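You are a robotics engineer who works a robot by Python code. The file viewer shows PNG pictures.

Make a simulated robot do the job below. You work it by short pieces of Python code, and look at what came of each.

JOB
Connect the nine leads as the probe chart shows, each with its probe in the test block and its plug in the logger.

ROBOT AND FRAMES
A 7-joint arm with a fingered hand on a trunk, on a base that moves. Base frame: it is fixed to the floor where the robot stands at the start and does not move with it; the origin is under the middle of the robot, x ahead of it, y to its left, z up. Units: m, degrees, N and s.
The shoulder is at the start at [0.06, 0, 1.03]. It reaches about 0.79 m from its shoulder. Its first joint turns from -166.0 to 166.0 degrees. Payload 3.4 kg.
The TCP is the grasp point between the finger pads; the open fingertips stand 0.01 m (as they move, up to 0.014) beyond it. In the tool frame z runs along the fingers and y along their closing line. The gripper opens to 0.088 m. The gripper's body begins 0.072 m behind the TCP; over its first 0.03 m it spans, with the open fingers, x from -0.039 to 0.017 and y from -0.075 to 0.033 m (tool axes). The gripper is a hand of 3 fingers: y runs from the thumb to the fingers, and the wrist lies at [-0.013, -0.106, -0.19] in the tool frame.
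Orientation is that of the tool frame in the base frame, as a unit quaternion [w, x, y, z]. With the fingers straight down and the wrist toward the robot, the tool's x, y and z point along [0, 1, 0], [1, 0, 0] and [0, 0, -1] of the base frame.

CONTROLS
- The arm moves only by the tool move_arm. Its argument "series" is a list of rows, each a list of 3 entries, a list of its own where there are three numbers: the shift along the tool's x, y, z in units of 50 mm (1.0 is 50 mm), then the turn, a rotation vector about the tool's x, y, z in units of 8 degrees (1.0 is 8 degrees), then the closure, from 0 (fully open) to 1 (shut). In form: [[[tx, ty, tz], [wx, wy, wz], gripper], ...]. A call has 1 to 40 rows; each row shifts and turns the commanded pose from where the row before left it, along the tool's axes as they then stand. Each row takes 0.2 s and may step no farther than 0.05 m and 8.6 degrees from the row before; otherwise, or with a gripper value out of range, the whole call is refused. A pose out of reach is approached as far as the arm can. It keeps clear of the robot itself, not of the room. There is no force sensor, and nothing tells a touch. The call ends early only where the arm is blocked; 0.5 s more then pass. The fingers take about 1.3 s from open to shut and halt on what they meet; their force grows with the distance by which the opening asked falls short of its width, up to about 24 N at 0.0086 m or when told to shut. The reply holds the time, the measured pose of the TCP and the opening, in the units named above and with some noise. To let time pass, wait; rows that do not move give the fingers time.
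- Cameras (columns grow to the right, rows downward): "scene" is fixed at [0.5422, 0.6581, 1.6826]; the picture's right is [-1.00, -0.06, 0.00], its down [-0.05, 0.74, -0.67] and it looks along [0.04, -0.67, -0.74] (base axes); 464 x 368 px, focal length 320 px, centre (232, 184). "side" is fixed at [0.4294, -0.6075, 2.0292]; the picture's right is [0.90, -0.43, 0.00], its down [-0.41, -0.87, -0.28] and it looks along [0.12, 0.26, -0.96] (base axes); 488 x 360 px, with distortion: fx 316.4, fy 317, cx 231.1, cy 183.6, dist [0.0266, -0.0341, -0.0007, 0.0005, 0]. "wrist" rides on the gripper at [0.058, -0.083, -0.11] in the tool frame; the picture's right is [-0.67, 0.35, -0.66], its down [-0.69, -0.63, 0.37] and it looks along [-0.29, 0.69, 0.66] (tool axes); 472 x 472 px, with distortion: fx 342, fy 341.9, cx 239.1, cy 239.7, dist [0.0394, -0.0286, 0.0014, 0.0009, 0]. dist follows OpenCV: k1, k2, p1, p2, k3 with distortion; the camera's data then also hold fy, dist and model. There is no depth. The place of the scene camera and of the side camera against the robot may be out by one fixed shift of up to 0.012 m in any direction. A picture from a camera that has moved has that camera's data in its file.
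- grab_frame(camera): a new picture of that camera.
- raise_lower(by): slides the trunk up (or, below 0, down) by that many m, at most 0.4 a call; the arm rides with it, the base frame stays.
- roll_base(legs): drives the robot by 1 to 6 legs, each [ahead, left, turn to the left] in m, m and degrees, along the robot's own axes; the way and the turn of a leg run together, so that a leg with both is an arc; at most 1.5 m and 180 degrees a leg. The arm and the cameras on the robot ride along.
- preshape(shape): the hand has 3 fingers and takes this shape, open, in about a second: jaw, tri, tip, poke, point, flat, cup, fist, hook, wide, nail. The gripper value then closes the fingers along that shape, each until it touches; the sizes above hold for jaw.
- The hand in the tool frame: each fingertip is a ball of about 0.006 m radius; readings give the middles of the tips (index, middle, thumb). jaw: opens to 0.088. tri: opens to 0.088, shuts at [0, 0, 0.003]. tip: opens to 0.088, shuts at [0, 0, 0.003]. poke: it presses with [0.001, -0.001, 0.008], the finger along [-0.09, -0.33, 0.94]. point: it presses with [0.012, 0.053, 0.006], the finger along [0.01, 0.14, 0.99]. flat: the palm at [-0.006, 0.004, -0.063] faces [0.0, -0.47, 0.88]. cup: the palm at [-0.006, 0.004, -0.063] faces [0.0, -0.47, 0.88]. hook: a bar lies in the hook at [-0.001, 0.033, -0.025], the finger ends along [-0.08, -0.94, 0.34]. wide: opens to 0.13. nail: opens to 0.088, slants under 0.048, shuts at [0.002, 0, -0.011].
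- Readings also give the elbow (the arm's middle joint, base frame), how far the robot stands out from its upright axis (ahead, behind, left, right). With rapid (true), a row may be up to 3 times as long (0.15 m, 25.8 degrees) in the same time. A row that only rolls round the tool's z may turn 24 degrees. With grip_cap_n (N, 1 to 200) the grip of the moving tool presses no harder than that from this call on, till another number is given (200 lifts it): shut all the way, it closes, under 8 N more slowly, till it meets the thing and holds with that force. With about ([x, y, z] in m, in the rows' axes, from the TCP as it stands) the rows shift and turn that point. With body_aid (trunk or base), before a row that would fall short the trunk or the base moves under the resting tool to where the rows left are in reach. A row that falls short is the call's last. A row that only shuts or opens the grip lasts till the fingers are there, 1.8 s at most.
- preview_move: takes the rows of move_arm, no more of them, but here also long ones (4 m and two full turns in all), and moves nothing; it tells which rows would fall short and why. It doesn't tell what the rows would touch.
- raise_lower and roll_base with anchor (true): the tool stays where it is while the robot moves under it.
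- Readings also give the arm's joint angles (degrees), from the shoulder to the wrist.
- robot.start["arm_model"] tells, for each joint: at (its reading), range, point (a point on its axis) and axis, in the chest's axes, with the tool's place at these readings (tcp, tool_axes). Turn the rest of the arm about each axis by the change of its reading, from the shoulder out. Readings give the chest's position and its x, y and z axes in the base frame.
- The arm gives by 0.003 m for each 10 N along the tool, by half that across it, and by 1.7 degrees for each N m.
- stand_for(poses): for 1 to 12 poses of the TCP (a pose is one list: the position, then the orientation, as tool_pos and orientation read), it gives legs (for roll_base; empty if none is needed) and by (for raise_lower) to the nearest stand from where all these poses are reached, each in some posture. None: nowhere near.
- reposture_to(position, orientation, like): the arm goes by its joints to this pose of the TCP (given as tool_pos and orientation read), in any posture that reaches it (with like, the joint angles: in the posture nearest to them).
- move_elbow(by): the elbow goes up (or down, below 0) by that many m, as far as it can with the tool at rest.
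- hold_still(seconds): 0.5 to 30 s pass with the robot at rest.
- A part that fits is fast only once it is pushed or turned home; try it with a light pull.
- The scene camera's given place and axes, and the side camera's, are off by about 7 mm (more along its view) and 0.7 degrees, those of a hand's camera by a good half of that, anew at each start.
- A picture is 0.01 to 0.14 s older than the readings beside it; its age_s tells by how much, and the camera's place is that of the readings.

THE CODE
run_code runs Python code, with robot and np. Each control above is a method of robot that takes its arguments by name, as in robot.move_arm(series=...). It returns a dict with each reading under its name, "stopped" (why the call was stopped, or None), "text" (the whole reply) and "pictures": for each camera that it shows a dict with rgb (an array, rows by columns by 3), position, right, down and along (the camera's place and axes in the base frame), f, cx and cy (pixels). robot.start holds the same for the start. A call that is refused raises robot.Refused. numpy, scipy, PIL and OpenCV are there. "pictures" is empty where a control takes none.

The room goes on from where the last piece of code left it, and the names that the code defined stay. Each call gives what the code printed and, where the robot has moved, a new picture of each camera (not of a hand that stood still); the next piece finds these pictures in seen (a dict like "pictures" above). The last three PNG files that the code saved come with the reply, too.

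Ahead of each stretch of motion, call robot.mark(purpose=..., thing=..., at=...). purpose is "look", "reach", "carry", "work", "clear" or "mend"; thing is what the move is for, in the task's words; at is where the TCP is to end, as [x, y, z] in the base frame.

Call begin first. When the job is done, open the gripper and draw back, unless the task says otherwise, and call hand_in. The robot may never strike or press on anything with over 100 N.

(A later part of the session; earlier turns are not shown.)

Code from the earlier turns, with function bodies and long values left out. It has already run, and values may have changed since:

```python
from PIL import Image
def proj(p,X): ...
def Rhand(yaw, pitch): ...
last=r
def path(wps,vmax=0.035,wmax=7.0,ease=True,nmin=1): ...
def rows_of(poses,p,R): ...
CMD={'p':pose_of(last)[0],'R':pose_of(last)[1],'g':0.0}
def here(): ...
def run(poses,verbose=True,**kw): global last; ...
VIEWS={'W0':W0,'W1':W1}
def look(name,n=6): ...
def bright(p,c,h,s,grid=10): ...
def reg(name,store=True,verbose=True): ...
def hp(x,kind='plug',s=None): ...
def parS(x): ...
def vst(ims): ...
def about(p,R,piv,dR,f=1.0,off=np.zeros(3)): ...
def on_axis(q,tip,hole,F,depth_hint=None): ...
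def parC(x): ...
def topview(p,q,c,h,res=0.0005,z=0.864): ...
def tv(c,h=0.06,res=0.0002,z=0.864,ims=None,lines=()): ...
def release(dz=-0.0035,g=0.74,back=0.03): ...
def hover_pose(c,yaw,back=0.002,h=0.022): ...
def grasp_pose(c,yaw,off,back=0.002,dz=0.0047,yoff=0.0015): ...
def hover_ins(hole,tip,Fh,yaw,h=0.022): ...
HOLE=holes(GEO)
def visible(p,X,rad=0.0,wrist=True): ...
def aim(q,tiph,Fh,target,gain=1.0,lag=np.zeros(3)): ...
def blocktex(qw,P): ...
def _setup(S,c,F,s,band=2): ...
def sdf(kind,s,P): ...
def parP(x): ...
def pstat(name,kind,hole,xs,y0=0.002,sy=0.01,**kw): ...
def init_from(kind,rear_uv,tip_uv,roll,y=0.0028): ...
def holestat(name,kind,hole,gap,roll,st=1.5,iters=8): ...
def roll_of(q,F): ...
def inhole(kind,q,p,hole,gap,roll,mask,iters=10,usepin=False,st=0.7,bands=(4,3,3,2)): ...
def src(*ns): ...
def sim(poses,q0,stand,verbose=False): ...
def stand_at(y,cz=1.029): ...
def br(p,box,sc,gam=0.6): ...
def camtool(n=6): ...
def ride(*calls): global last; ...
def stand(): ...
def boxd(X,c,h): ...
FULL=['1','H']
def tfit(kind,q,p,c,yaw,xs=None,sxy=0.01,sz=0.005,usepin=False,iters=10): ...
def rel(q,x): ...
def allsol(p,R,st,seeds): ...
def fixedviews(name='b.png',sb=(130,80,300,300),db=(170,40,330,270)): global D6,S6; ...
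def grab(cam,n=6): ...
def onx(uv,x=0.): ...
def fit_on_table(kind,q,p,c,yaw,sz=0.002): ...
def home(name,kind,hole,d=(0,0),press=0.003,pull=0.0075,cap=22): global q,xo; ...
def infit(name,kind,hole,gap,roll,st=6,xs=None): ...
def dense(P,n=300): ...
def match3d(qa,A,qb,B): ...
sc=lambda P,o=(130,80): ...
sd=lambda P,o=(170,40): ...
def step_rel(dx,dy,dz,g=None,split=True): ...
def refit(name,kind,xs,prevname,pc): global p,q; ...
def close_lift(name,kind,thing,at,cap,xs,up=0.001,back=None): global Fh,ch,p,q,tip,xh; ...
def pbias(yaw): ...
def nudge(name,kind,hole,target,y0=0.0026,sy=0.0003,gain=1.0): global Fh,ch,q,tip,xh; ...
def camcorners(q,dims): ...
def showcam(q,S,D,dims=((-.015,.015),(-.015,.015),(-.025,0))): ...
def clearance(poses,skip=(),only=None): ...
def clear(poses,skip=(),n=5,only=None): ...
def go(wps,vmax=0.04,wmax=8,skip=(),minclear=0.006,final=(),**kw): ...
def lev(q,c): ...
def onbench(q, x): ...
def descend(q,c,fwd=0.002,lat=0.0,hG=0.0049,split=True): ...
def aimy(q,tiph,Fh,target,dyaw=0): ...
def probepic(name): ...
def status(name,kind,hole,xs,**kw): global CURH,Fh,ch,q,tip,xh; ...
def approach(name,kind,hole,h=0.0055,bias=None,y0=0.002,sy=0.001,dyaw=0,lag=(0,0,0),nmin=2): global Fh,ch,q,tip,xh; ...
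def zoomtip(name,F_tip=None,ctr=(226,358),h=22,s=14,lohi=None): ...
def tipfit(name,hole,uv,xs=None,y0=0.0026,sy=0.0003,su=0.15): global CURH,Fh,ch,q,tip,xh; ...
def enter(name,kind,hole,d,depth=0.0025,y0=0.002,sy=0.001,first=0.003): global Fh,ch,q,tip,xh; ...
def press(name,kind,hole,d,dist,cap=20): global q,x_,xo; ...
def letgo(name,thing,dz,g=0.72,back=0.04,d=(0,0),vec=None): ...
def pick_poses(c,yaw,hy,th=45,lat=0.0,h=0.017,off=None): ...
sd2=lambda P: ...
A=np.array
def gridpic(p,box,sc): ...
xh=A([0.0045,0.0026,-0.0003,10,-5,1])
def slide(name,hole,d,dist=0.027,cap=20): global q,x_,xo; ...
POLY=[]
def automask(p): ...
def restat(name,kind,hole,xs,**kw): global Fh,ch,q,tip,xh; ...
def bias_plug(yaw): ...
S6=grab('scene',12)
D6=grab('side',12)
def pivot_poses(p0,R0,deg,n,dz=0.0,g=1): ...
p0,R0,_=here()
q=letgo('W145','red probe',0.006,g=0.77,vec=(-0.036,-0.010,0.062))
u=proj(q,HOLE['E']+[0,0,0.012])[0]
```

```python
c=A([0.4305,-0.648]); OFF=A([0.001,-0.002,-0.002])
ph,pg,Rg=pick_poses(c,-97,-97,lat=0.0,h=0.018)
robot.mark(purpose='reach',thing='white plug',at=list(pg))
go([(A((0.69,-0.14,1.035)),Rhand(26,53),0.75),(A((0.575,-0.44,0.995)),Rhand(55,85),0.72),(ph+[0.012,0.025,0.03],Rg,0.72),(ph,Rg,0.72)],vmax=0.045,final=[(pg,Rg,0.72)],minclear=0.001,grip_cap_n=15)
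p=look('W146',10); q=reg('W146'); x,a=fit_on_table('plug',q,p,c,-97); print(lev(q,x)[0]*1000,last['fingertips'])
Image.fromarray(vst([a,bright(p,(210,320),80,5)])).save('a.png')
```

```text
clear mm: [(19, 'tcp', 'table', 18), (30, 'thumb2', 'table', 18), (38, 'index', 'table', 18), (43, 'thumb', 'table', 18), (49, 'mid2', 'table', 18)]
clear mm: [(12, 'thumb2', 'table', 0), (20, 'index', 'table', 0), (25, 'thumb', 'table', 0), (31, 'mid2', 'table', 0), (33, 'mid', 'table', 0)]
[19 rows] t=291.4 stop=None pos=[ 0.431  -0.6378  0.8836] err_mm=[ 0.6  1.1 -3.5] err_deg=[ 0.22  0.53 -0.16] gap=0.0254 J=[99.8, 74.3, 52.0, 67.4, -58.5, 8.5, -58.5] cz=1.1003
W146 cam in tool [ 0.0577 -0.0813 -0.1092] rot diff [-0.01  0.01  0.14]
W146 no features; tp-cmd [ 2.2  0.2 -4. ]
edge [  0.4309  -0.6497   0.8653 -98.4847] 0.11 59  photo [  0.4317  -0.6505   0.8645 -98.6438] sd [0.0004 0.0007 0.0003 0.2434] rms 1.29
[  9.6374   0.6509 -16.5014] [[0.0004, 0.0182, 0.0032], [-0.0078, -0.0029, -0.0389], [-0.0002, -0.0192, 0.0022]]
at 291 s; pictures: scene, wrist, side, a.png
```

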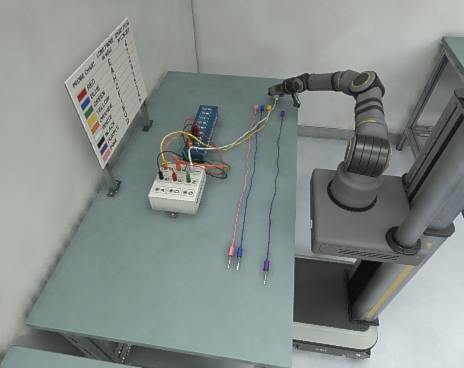

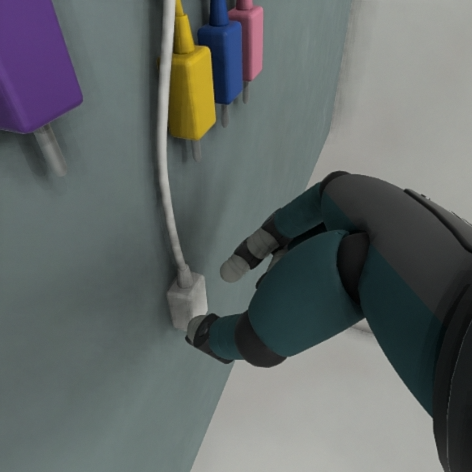

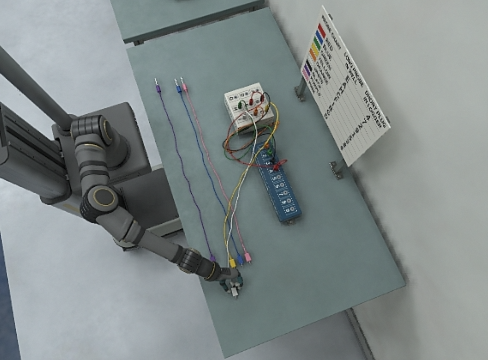

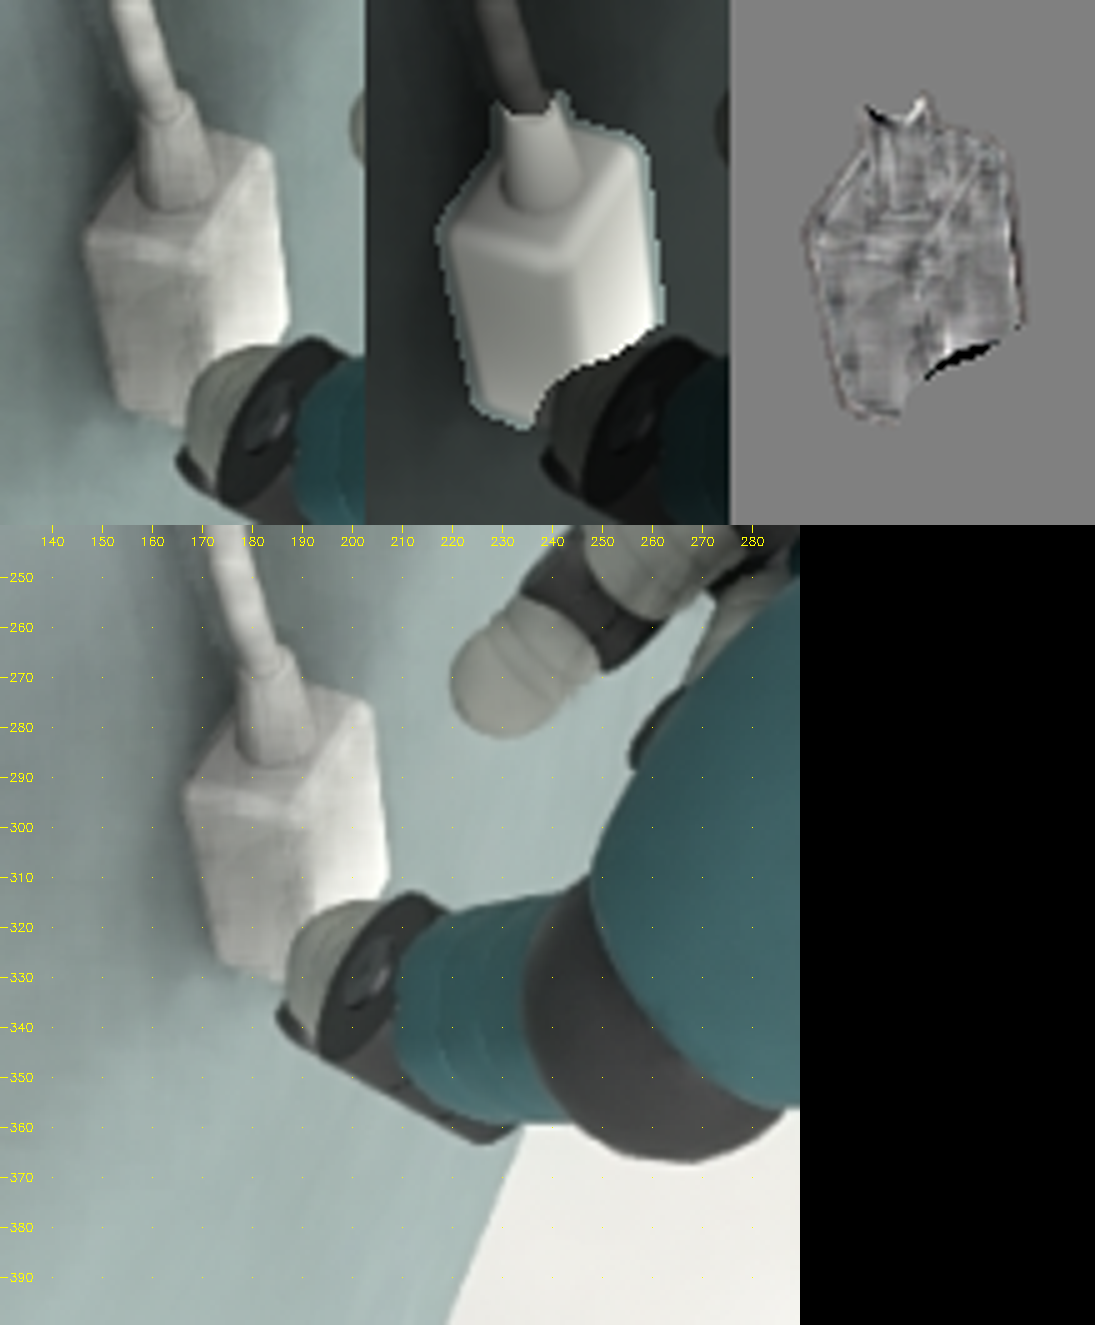

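```python
pc=CMD['p'].copy(); x=(x+A([0.4309,-0.6497,0.8653,-98.5]))/2
descend(q,x,fwd=0.0035,lat=-0.0003,hG=0.0052)
xs=refit('W147','plug',[x],'W146',pc); print(last['elbow'])
```

```text
end relative to pinch [  9.3   0.2 -16.1]
step [-0.2 -5.8  0. ] -17.4
clear mm: [(12, 'thumb2', 'table', 1), (21, 'index', 'table', 1)]
[2 rows] t=292.1 stop=None pos=[ 0.4314 -0.6435  0.8678] err_mm=[ 1.3  1.2 -1.9] err_deg=[ 0.11  0.43 -0.21] gap=0.0255 J=[99.0, 78.2, 53.3, 63.9, -58.8, 8.9, -61.2] cz=1.1003
W147 cam in tool [ 0.0575 -0.0817 -0.1109] rot diff [-0.01  0.09  0.1 ]
 lag change [0.5 1.2 3.2]
photo [  0.4304  -0.6486   0.8658 -98.4025] sd [0.0005 0.0008 0.0003 0.4291] rms 1.34
centre in F0 [ 3.3 -1.7 -1. ]
[0.1888, -0.2643, 1.133]
at 292 s; pictures: scene, wrist, side, a.png
```

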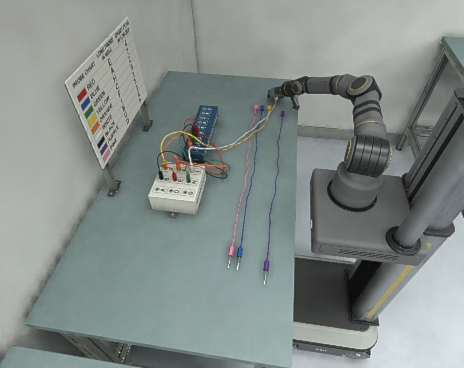

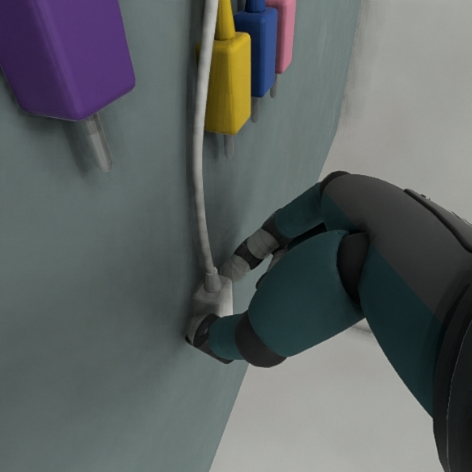

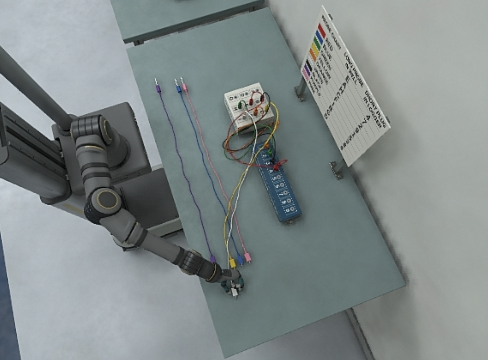

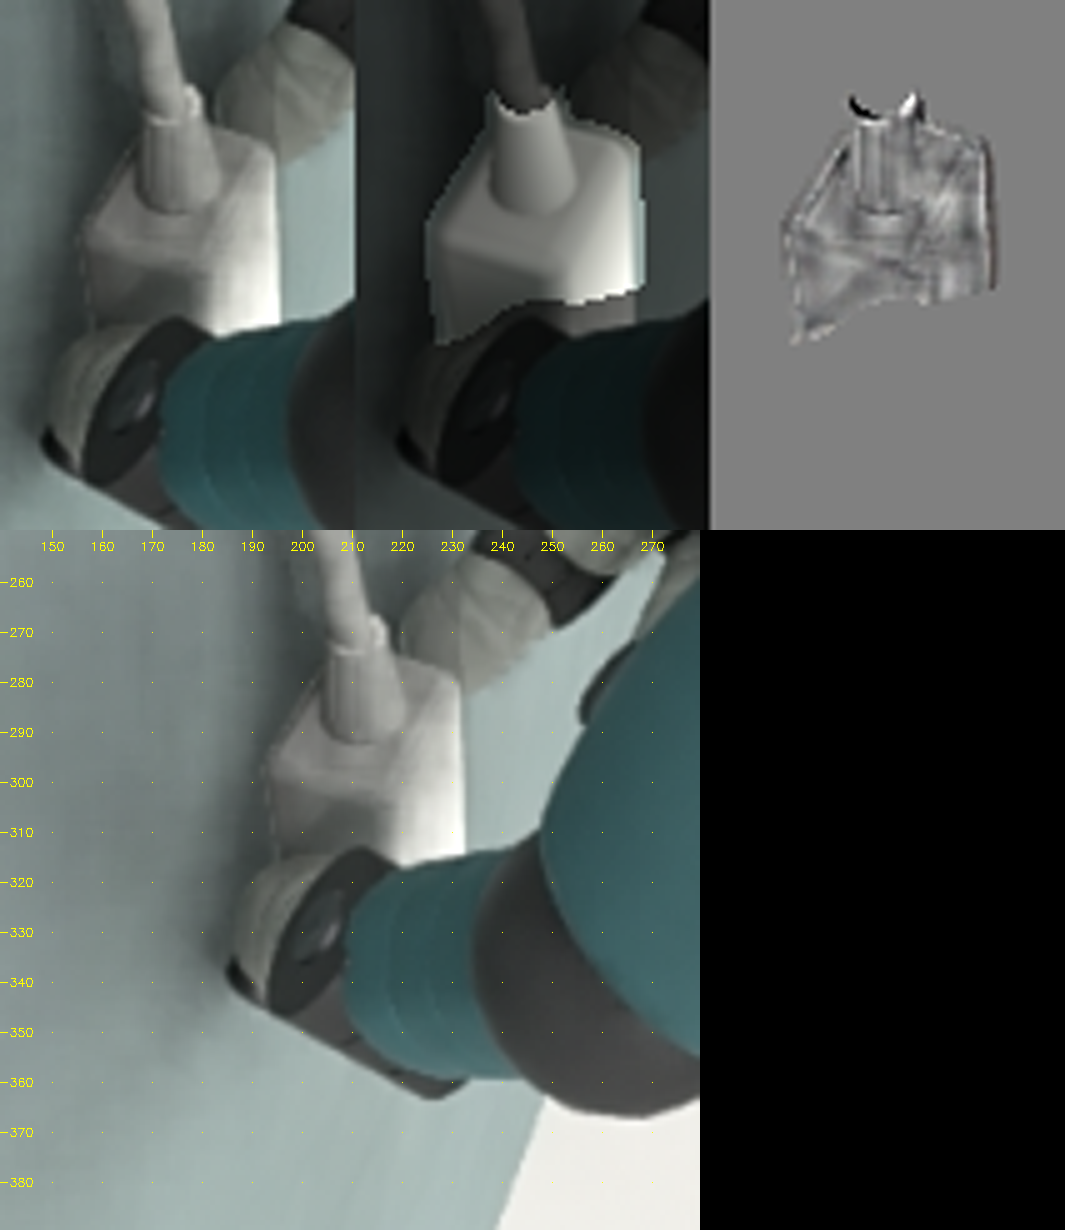

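```python
close_lift('W148','plug','white plug to socket 5',HOLE['5']+[0,0,0.017],15,[[0.003,0.002,-0.0008,0,0,0]],up=-0.0005); print(last['fingertips'])
xg=xh.copy(); xg[4]=-3; ch,Fh,s_=hp(xg,'plug'); tip=ch+Fh[:,0]*(s_['L']/2+s_['pin'])
pi,Ri=hover_ins('5',tip,Fh,22,h=0.020)
wps=[(A((0.50,-0.565,0.975)),Rhand(70,102),1),(A((0.61,-0.44,1.005)),Rhand(40,60),1),(A((0.712,-0.375,0.995)),Rhand(24,46),1),(pi+[-0.006,-0.003,0.015],Ri,1),(pi,Ri,1)]
ps=path([here()]+wps,vmax=0.04,wmax=7.5); clear(ps); _=sim(ps[::2]+[(pi+[0,0,-0.036],Ri,1)],last['joint angles'],stand(),True)
print(robot.preview_move(series=rows_of(ps+[(pi+[0,0,-0.036],Ri,1)],CMD['p'],CMD['R']))['text'][:600])
```

```text
[2 rows] t=293.1 stop=None pos=[ 0.4315 -0.6435  0.8673] err_mm=[ 1.4  1.2 -1.9] err_deg=[-0.08  0.26 -0.22] gap=0.0183 J=[99.1, 78.4, 53.4, 63.8, -58.9, 8.7, -61.4] cz=1.1003
[3 rows] t=294.3 stop=None pos=[ 0.4321 -0.632   0.9096] err_mm=[ 0.5  0.8 -2.1] err_deg=[ 0.22  0.47 -0.31] gap=0.0156 J=[100.6, 69.2, 51.5, 71.2, -57.0, 8.8, -56.4] cz=1.1002
W148 cam in tool [ 0.057  -0.0831 -0.1095] rot diff [ 0.07  0.04 -0.02]
mm [ 2.6  1.1 -0.3] deg [-3.5 -2.7 -3.4] sd [0.9 0.8 0.4] [0.9 0.5 0.9] rms 1.43 tip [30.6 -0.6  1. ]
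[[0.0002, 0.013, 0.0023], [-0.0077, -0.0015, -0.0503], [0.0002, -0.0114, 0.0023]]
clear mm: [(25, 'tcp', '4', 17), (30, 'thumb2', '4', 17), (46, 'thumb2', '3', 17), (47, 'tcp', 'logger', 17), (51, 'thumb', '4', 17)]
[ 0.438 -0.627  0.92 ] [101.  69.  54.  71. -55.  13. -56.] 0.0 [ 0.18 -0.25  1.18]
[ 0.465 -0.601  0.949] [ 98.  66.  57.  67. -48.  27. -49.] 0.0 [ 0.2  -0.25  1.19]
[ 0.493 -0.572  0.971] [ 93.  65.  59.  60. -41.  40. -41.] 0.0 [ 0.22 -0.25  1.2 ]
[ 0.521 -0.541  0.984] [ 91.  63.  60.  60. -36.  44. -29.] 0.0 [ 0.23 -0.25  1.2 ]
[ 0.547 -0.508  0.995] [ 92.  60.  60.  66. -31.  42. -16.] 0.0 [ 0.22 -0.24  1.21]
[ 0.577 -0.472  1.003] [ 93.  58.  60.  73. -26.  37.  -3.] 0.0 [ 0.22 -0.24  1.23]
[ 0.617 -0.434  1.005] [ 92.  55.  59.  81. -22.  28.  11.] 0.0 [ 0.23 -0.23  1.24]
[ 0.681 -0.394  1.   ] [ 81.  49.  50.  87. -19.  11.  29.] 0.0 [ 0.27 -0.22  1.25]
[ 0.741 -0.355  0.98 ] [ 63.  47.  35.  91. -12.  -8.  41.] 0.0 [ 0.32 -0.19  1.26]
[ 0.748 -0.351  0.927] [ 59.  54.  32.  89. -12. -14.  40.] 0.0 [ 0.34 -0.2   1.23]
every row is in reach
fingertips at the last pose, as now bent (base frame): [[0.758, -0.363, 0.924], [0.71, -0.364, 0.952], [0.748, -0.34, 0.922]]
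at 294 s; pictures: scene, wrist, side, a.png
```

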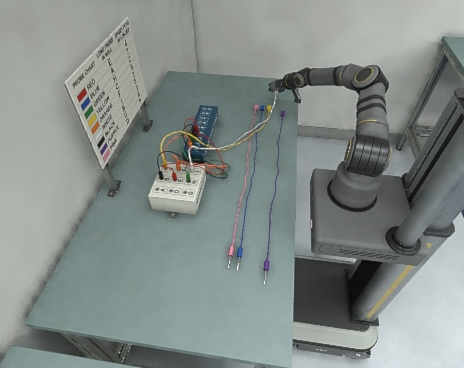

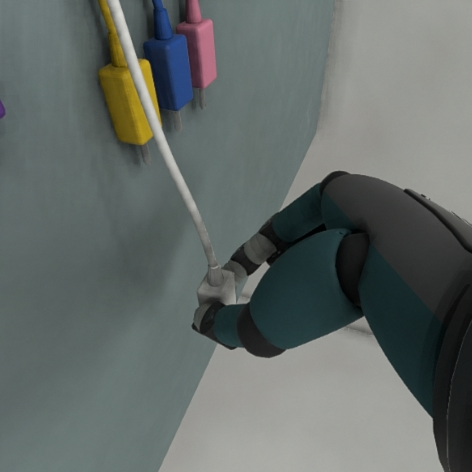

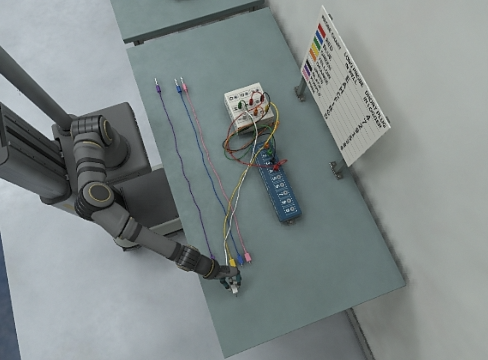

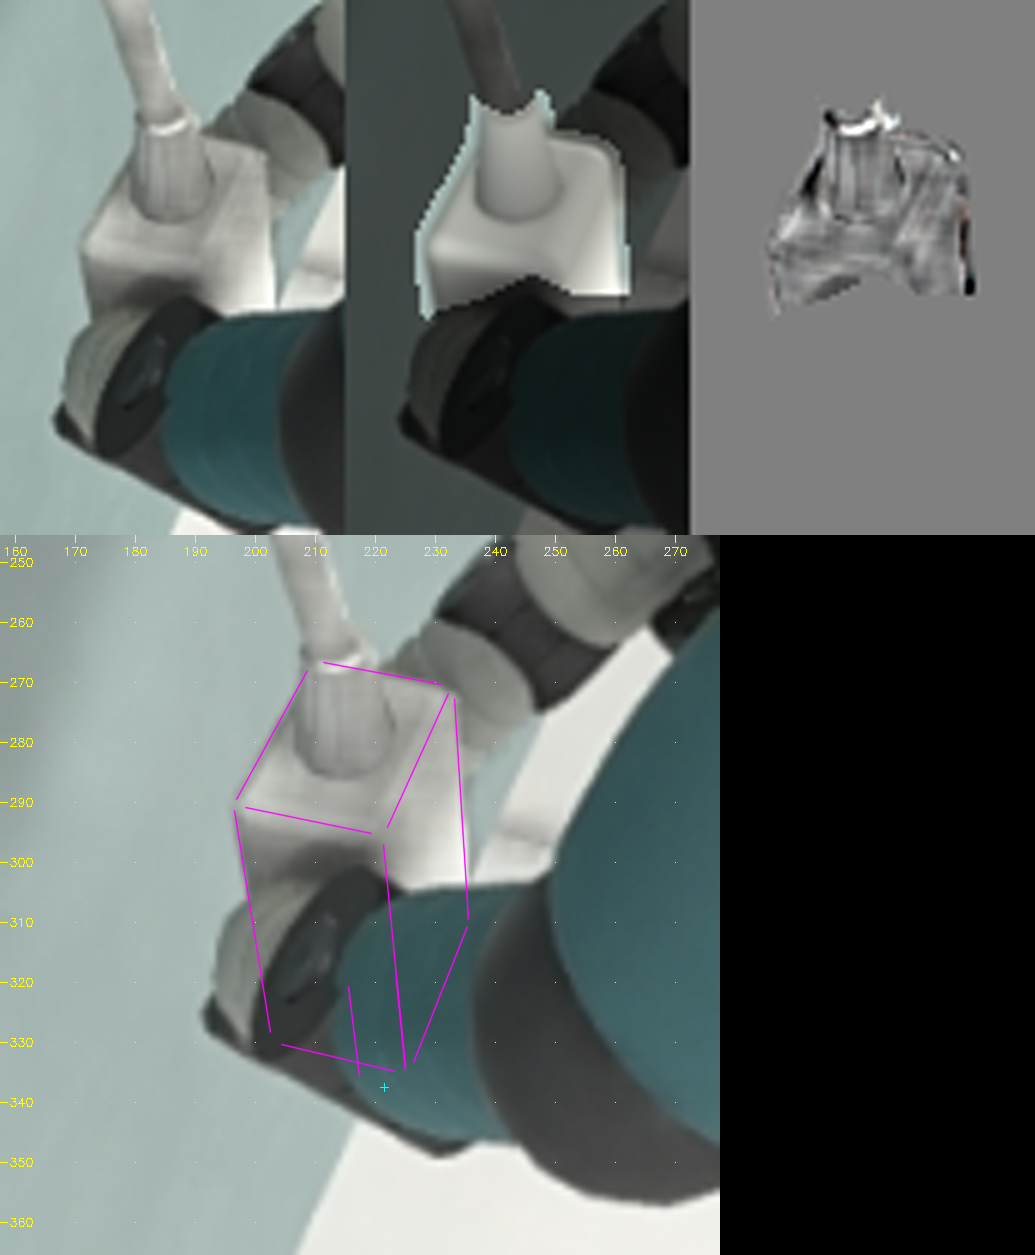

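```python
OFF=A([0.002,-0.001,-0.002]); pi,Ri=hover_ins('5',tip,Fh,24,h=0.021)
wps=[(A((0.50,-0.565,0.975)),Rhand(70,102),1),(A((0.61,-0.43,1.005)),Rhand(40,60),1),(A((0.715,-0.362,0.998)),Rhand(25,46),1),(pi+[-0.005,-0.001,0.015],Ri,1),(pi,Ri,1)]
go(wps,vmax=0.04,wmax=7.5,final=[(pi+[0,0,-0.02],Ri,1),(pi+[0,0,-0.036],Ri,1)],minclear=0.002)
status('W149','plug','5',xg,y0=0.0018,sy=0.0006)
fixedviews('b.png',sb=(160,80,300,190),db=(200,130,340,280))
```

```text
clear mm: [(27, 'tcp', '4', 16), (32, 'thumb2', '4', 16), (48, 'tcp', 'logger', 16), (48, 'thumb2', '3', 16), (52, 'tcp', 'table', 0)]
clear mm: [(13, 'thumb2', '4', 1), (20, 'thumb2', 'logger', 1), (27, 'mid', 'logger', 1), (28, 'mid2', 'logger', 1), (31, 'thumb', '4', 1)]
[17 rows] t=299.2 stop=None pos=[ 0.751  -0.3542  0.9594] err_mm=[ 3.5 -2.  -4.7] err_deg=[ 0.38  0.37 -0.02] gap=0.0126 J=[62.2, 52.3, 35.8, 86.8, -16.4, -7.5, 41.5] cz=1.1006
W149 cam in tool [ 0.0568 -0.0822 -0.1091] rot diff [0.11 0.12 0.04]
 tp-cmd [ 4.  -2.5 -4.9]
mm [ 4.8  1.8 -1.1] deg [-2.8 -2.7 -2.8] sd [0.6 0.5 0.3] [0.5 0.4 0.7] rms 1.47 tip [32.8  0.5  0.3]
  W149 tip-hole [ 3.3 -2.  16. ] axis [ 0.003 -0.003 -1.   ] sight line meets top at [12.6 -9.1] thumb (array([0, 1]), 0.97)
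at 299 s; pictures: scene, wrist, side, a.png, b.png
```

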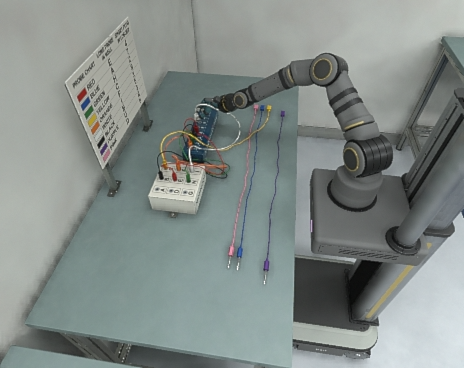

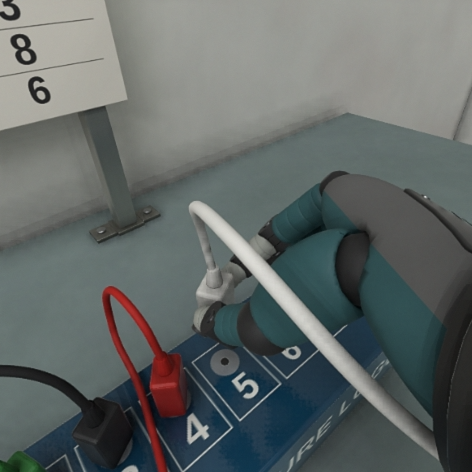

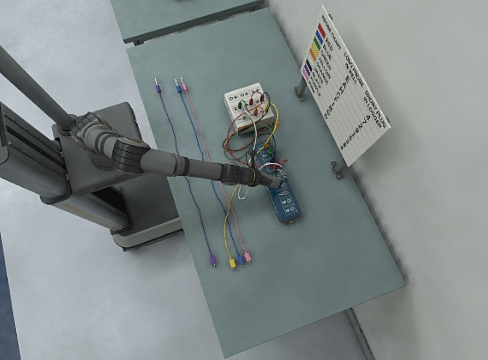

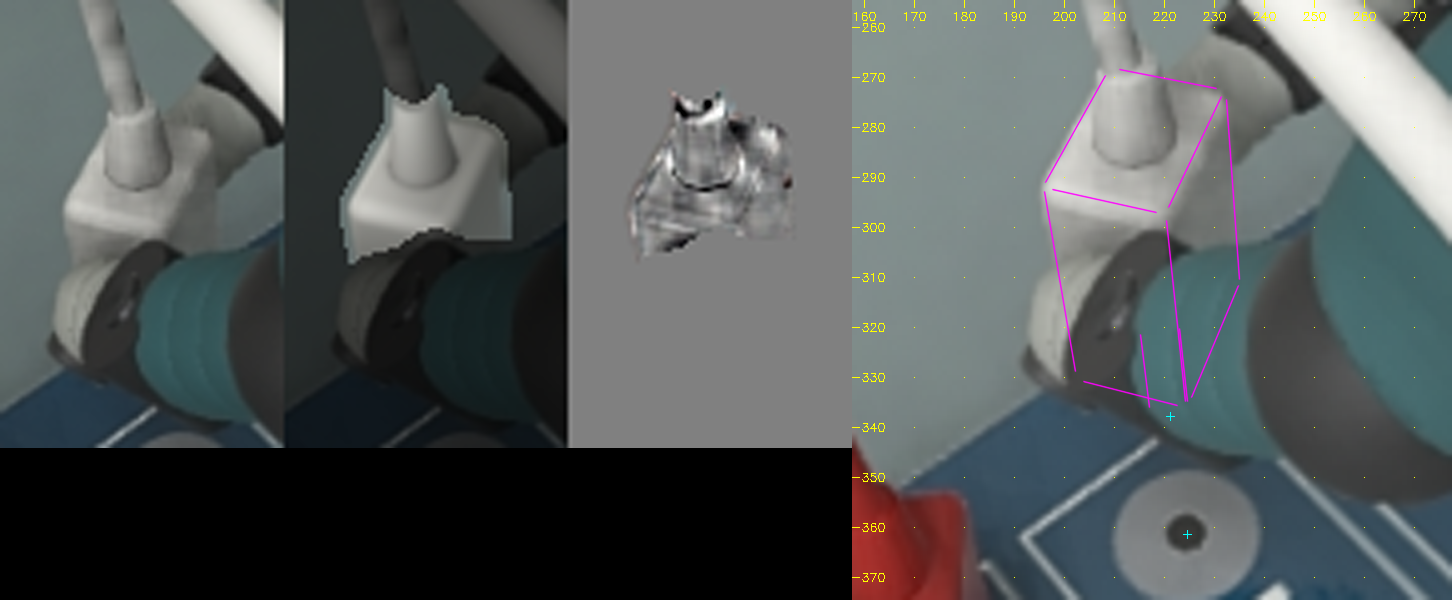

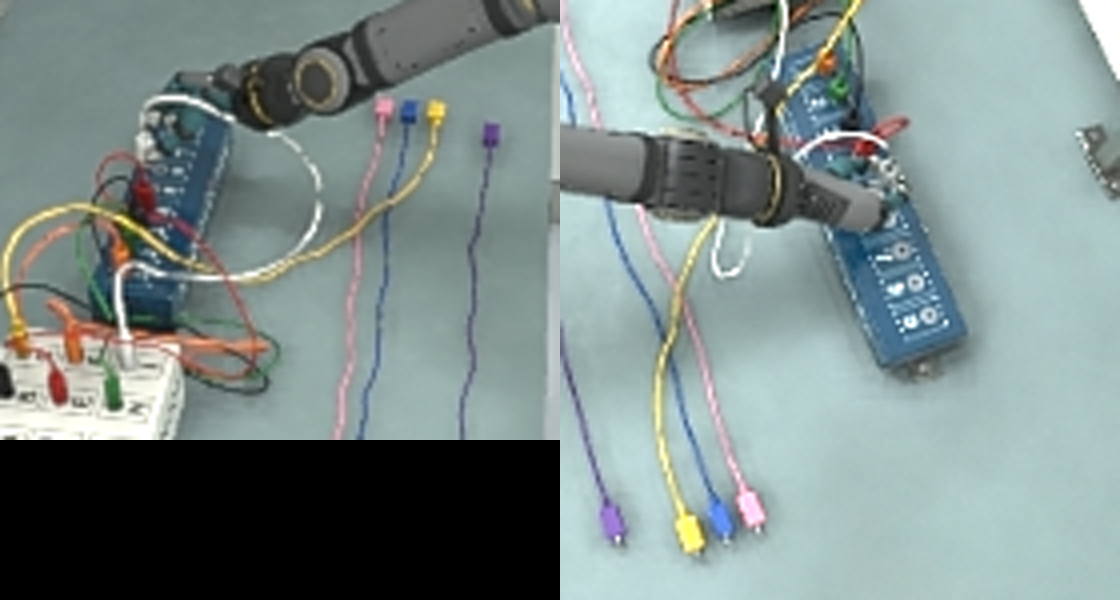

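```python
approach('W150','plug','5',h=0.005,bias=bias_plug(24),y0=0.0018,sy=0.0005,lag=(-0.0005,0,0.001))
```

```text
[2 rows] t=300.1 stop=None pos=[ 0.7456 -0.3523  0.9481] err_mm=[ 1.5 -2.5 -4. ] err_deg=[0.1  0.   0.05] gap=0.0126 J=[62.8, 52.9, 35.6, 88.4, -16.7, -9.4, 41.1] cz=1.1006
W150 cam in tool [ 0.0581 -0.0831 -0.1092] rot diff [ 0.    0.3  -0.06]
 tp-cmd [ 2.2 -2.6 -3.7]
mm [ 4.6  1.9 -1.1] deg [-2.1 -2.4 -1.3] sd [0.5 0.4 0.2] [0.5 0.4 0.7] rms 1.47 tip [32.6  1.3  0.1]
  W150 tip-hole [-1.5 -0.4  5.4] axis [ 0.02  -0.026 -0.999] sight line meets top at [ 1.7 -2.8] thumb (array([0, 1]), 0.97)
at 300 s; pictures: scene, wrist, side, a.png
```

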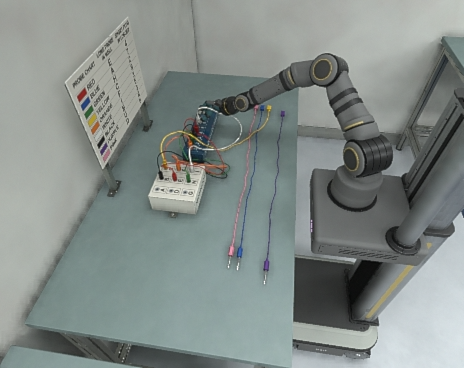

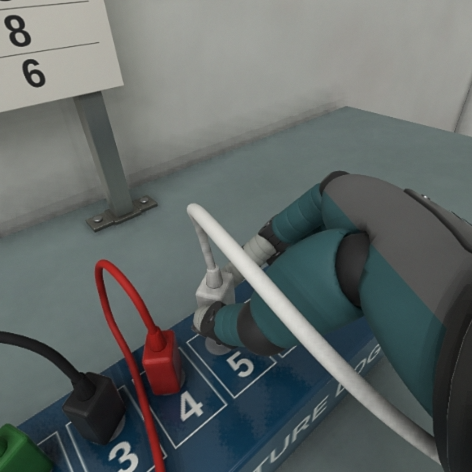

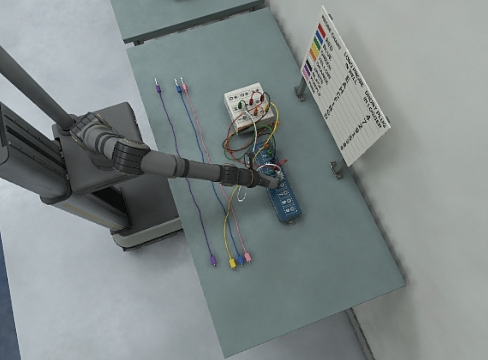

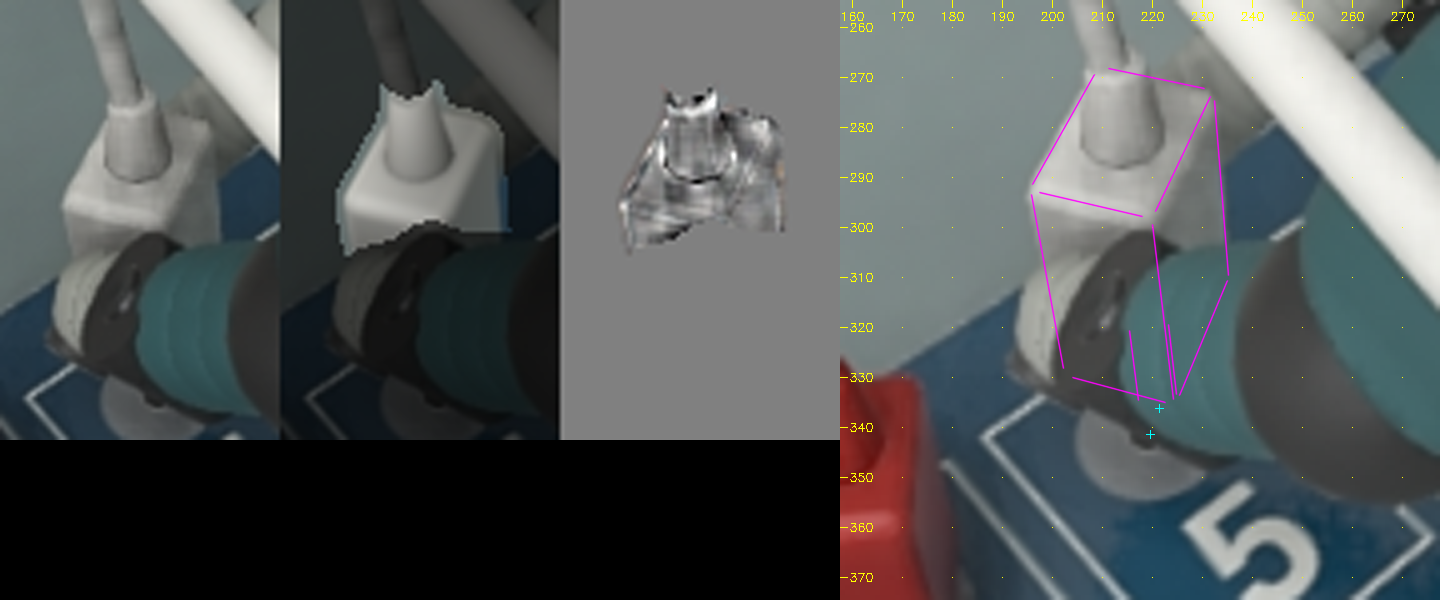

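```python
robot.mark(purpose='work',thing='white plug into socket 5',at=list(CMD['p']+[0,0,-0.02]))
enter('W151','plug','5',(0.001,0.0005),depth=0.0035,y0=0.0018,sy=0.0005)
```

```text
[3 rows] t=301.2 stop=None pos=[ 0.747  -0.3497  0.9403] err_mm=[ 1.9 -0.4 -2.9] err_deg=[ 0.19  0.28 -0.02] gap=0.0126 J=[62.0, 53.8, 35.0, 88.1, -16.5, -10.2, 40.9] cz=1.1006
W151 cam in tool [ 0.0576 -0.0824 -0.1105] rot diff [ 0.18 -0.01  0.1 ]
 tp-cmd [ 2.6 -1.3 -2.6]
mm [ 4.   1.8 -0.9] deg [-0.9 -4.3 -0.5] sd [0.4 0.4 0.2] [0.5 0.4 0.6] rms 1.51 tip [32.   1.6  1.2]
  W151 tip-hole [-1.   0.7 -1.7] axis [-0.005 -0.048 -0.999] sight line meets top at [-2.   1.5] thumb (array([0, 0]), 0.97)
at 301 s; pictures: scene, wrist, side, a.png
```

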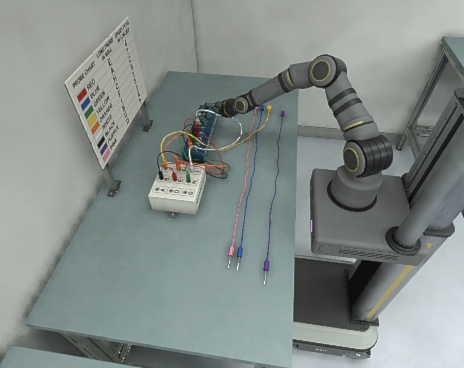

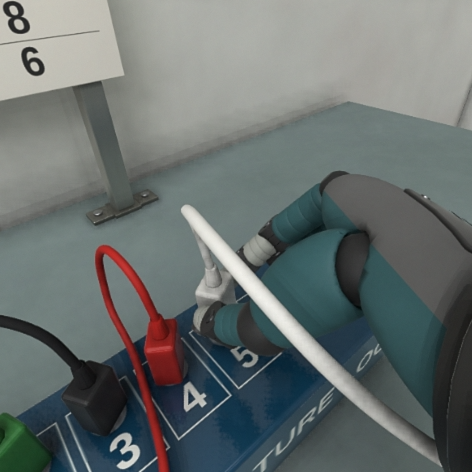

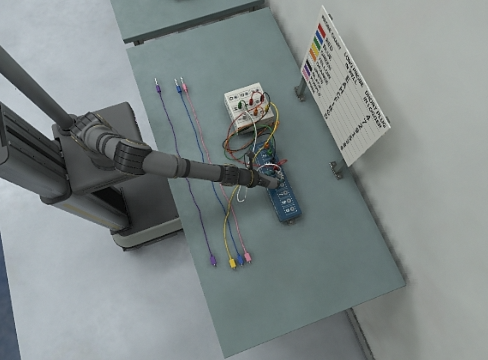

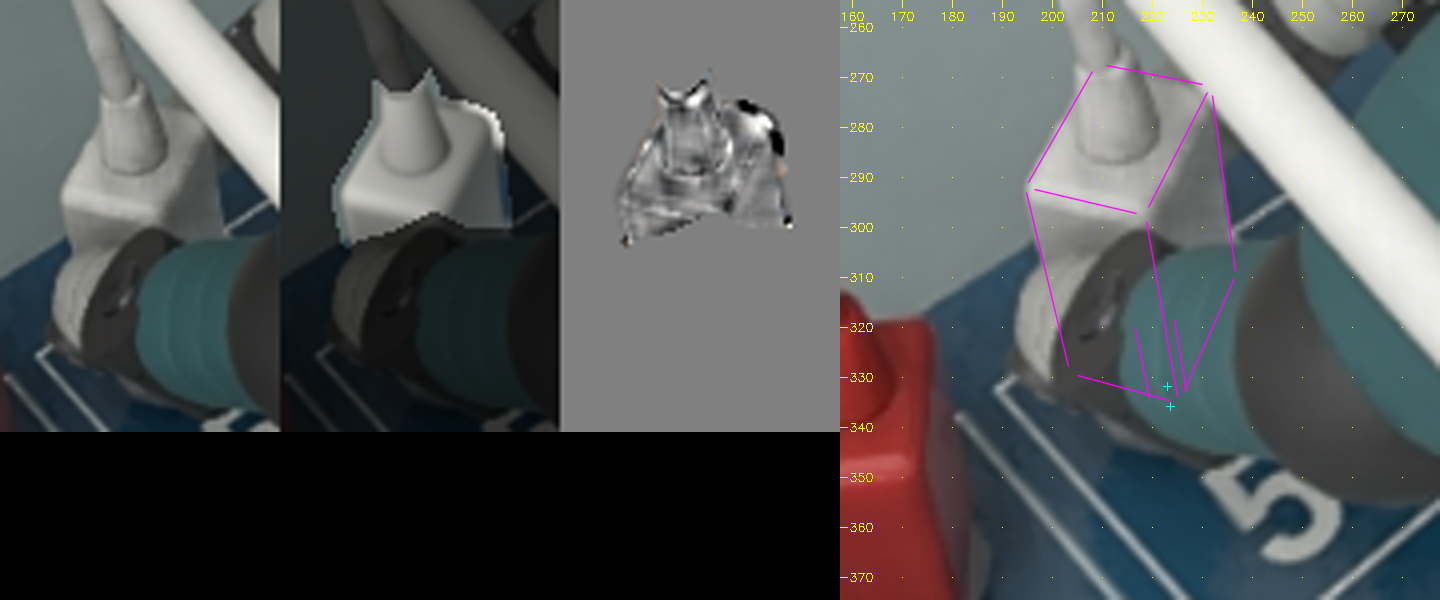

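```python
POLY[:]=[[(212,250),(260,250),(260,300),(236,280)]]
xo=A([0,0,0.005,roll_of(q,Fh),0,0.]); p0,R0,_=here()
run([(p0+[0,-0.0004,-0.003],R0,1),(p0+[0.0002,0.0,-0.009],R0,1)],grip_cap_n=24)
q,xo=holestat('W152','plug','5',0.005,xo[3],st=1.5); x_,c_,F_=infit('W152','plug','5',xo[2],xo[3])
```

```text
[2 rows] t=302.2 stop=None pos=[ 0.7466 -0.3503  0.9342] err_mm=[ 1.3 -1.  -0. ] err_deg=[ 0.04 -0.01 -0.1 ] gap=0.0129 J=[61.8, 54.9, 34.7, 87.8, -16.8, -11.1, 40.6] cz=1.1006
W152 cam in tool [ 0.0582 -0.0813 -0.1089] rot diff [ 0.07 -0.01  0.  ]
 tp-cmd [ 2.6 -1.8  0.1]
  try 5.5 1.53  try 7.0 1.57
 in hole: lateral [-0.   0.1] gap mm 5.5 +- 0.4 roll,tilt [-159.3   -1.4    1.4] rms 1.53 centre in F0 [ 4.5  3.2 -1.5]
 thumb (array([-1, -2]), 0.95)
 free tilt: lat [-0.  0.] gap 6.1 ang [-158.1   -1.6    1.1] sd [0.5 0.5 0.6] rms 1.47 centre off axis [0.4 0.7] in F0 [ 3.9  3.1 -1.5]
at 302 s; pictures: scene, wrist, side, a.png
```

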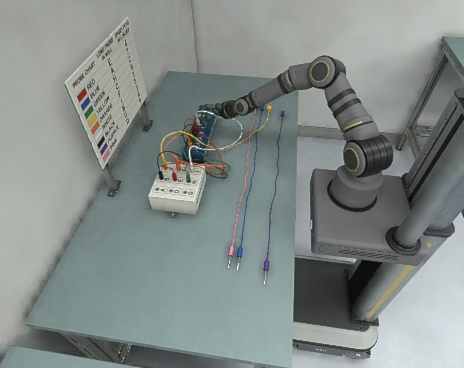

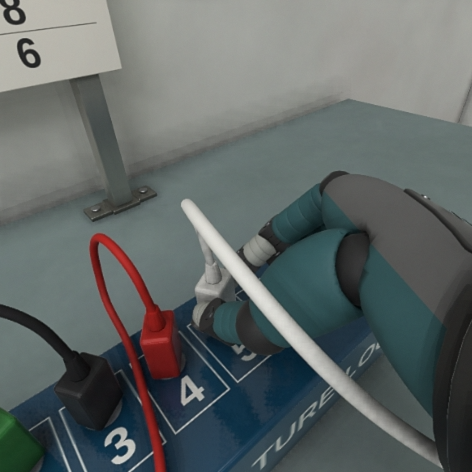

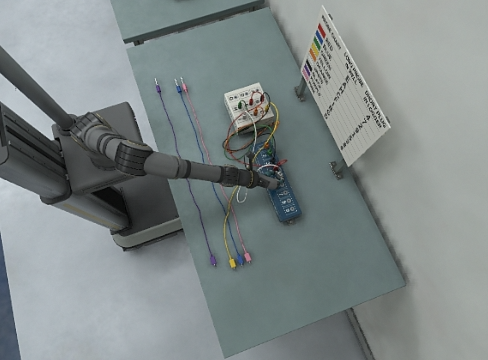

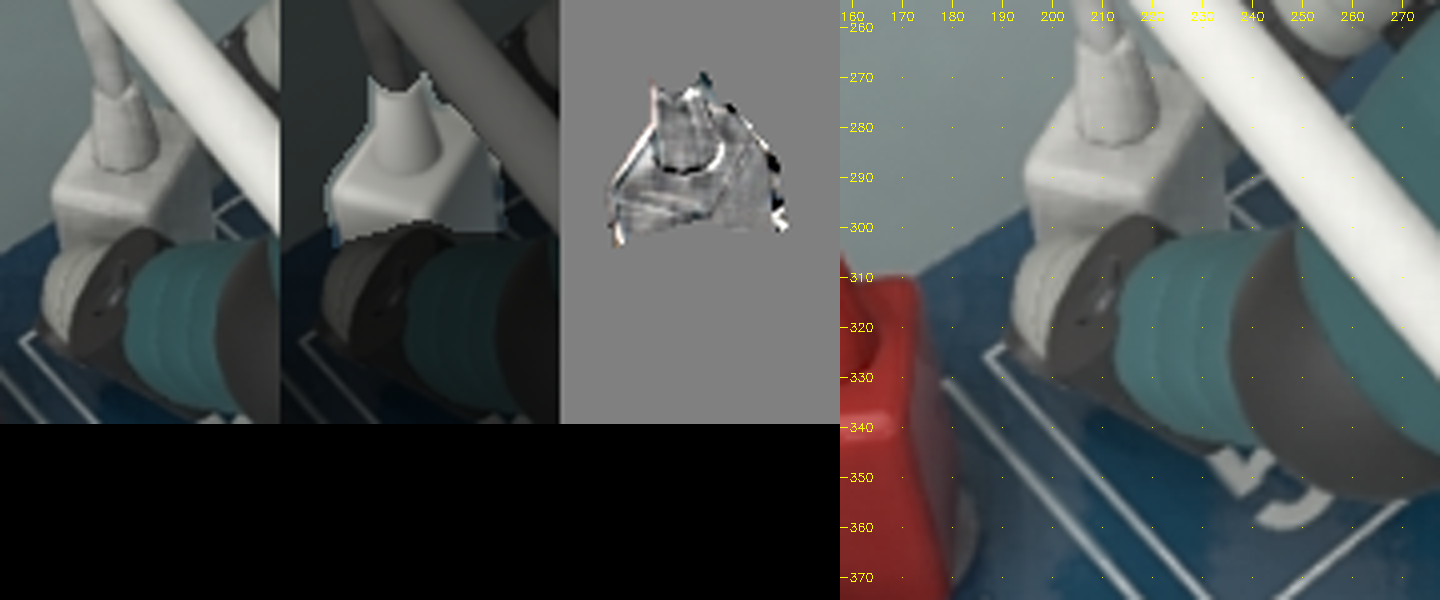

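```python
press('W153','plug','5',(-0.0002,-0.0002),dist=0.0098,cap=24)
```

```text
[2 rows] t=303.2 stop=None pos=[ 0.7463 -0.3513  0.927 ] err_mm=[ 1.2 -1.8  2.6] err_deg=[ 0.1  -0.12 -0.46] gap=0.0118 J=[61.7, 55.9, 34.5, 87.6, -16.9, -11.7, 40.5] cz=1.1
W153 cam in tool [ 0.0589 -0.0828 -0.1103] rot diff [-0.   -0.16 -0.16]
 tp-cmd [ 1.8 -2.1  3.2]
  try 0.7 1.47  try 2.3 1.53
 in hole: lateral [-0.1 -0.1] gap mm 0.7 +- 0.4 roll,tilt [-158.7   -0.5    0.4] rms 1.47 centre in F0 [ 2.7  3.5 -2. ]
 thumb (array([-1, -6]), 0.95)
 free tilt: lat [-0.1  0.1] gap 3.5 ang [-158.7   -2.4   -2.6] sd [0.7 0.4 0.5] rms 1.5 centre off axis [-1.2  1.1] in F0 [-0.2  2.2 -1.4]
at 303 s; pictures: scene, wrist, side, a.png
```

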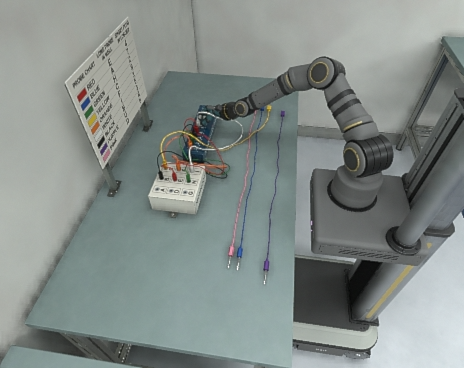

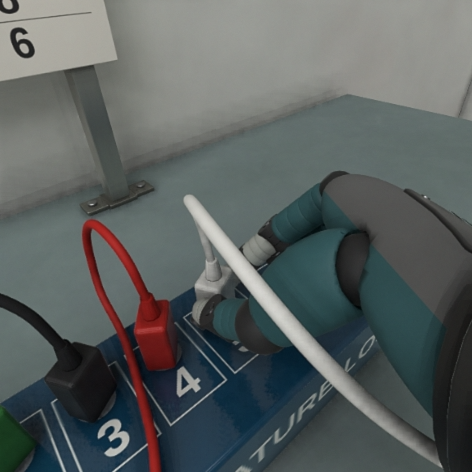

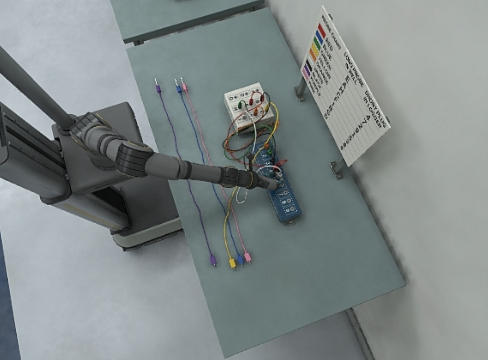

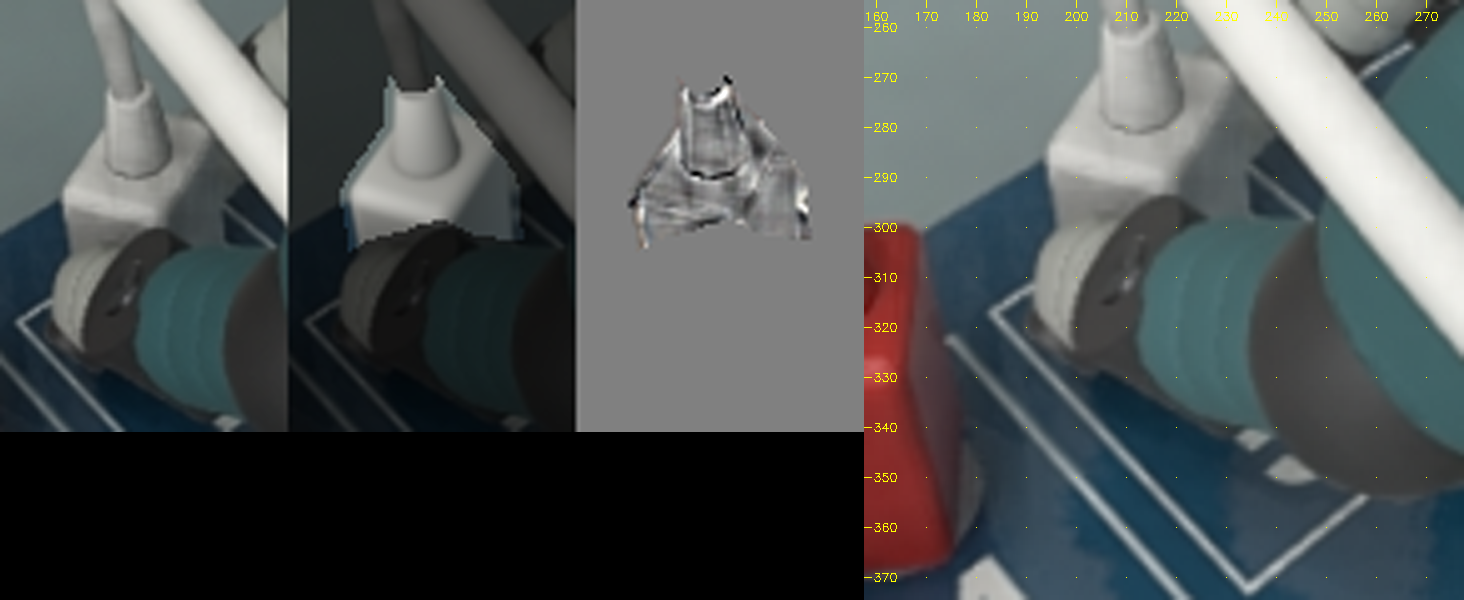

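```python
POLY[:]=[]
p0,R0,_=here(); run([(p0+[0.0003,0.0002,-0.0013],R0,1)])
q=letgo('W154','white plug',0.0085,g=0.72,vec=(-0.03,-0.03,0.05)); FULL.append('5')
x_,c_,F_=infit('W154','plug','5',0.0,-158,st=1.0); infit('W154','plug','4',0.0,-130,st=1.0)
u=proj(q,HOLE['5']+[0,0.02,0.012])[0]; Image.fromarray(bright(VIEWS['W154'],u,90,6)).save('a.png')
fixedviews('b.png',sb=(160,80,300,190),db=(200,130,340,280))
Image.fromarray(tv((0.49,-0.55),h=0.08,res=0.0002,z=0.866,ims=(S6,D6))).save('c.png')
```

```text
[1 rows] t=303.7 stop=None pos=[ 0.7462 -0.3512  0.9274] err_mm=[ 0.8 -1.9  4.3] err_deg=[ 0.1  -0.12 -0.46] gap=0.0117 J=[61.7, 56.1, 34.5, 87.4, -16.9, -11.7, 40.4] cz=1.1
[6 rows] t=306.2 stop=None pos=[ 0.7176 -0.3806  0.9792] err_mm=[ 2.2 -1.3 -2.4] err_deg=[ 0.31  0.46 -0.09] gap=0.0239 J=[73.6, 51.9, 44.4, 88.8, -21.6, -2.9, 40.2] cz=1.1015
  dropped frames [4.2 0.8 1.  0.6 0.6 0.7 0.6 0.7 1.  0.6 0.7 0.6]
W154 cam in tool [ 0.0587 -0.0833 -0.1104] rot diff [0.14 0.09 0.21]
W154 reg 10 feats {'4k3': 0.48} d [ 0.4 -0.3 -0.8] [-0.04 -0.01  0.05] sd [0.2 0.2 0.4] tp-cmd [ 2.7 -1.6 -2.2]
 free tilt: lat [-0.3  0.2] gap 0.3 ang [-157.3    0.1    0.2] sd [0.4 0.2 0.3] rms 1.53 centre off axis [-0.2  0.2] in F0 [ 55.8 -14.4 -37.5]
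 free tilt: lat [-0.5  0. ] gap 0.5 ang [-130.3    0.2    0.7] sd [0.5 0.1 0.4] rms 1.39 centre off axis [-0.3 -0.1] in F0 [ 55.1 -42.1 -52.8]
at 306 s; pictures: scene, wrist, side, a.png, b.png, c.png
```

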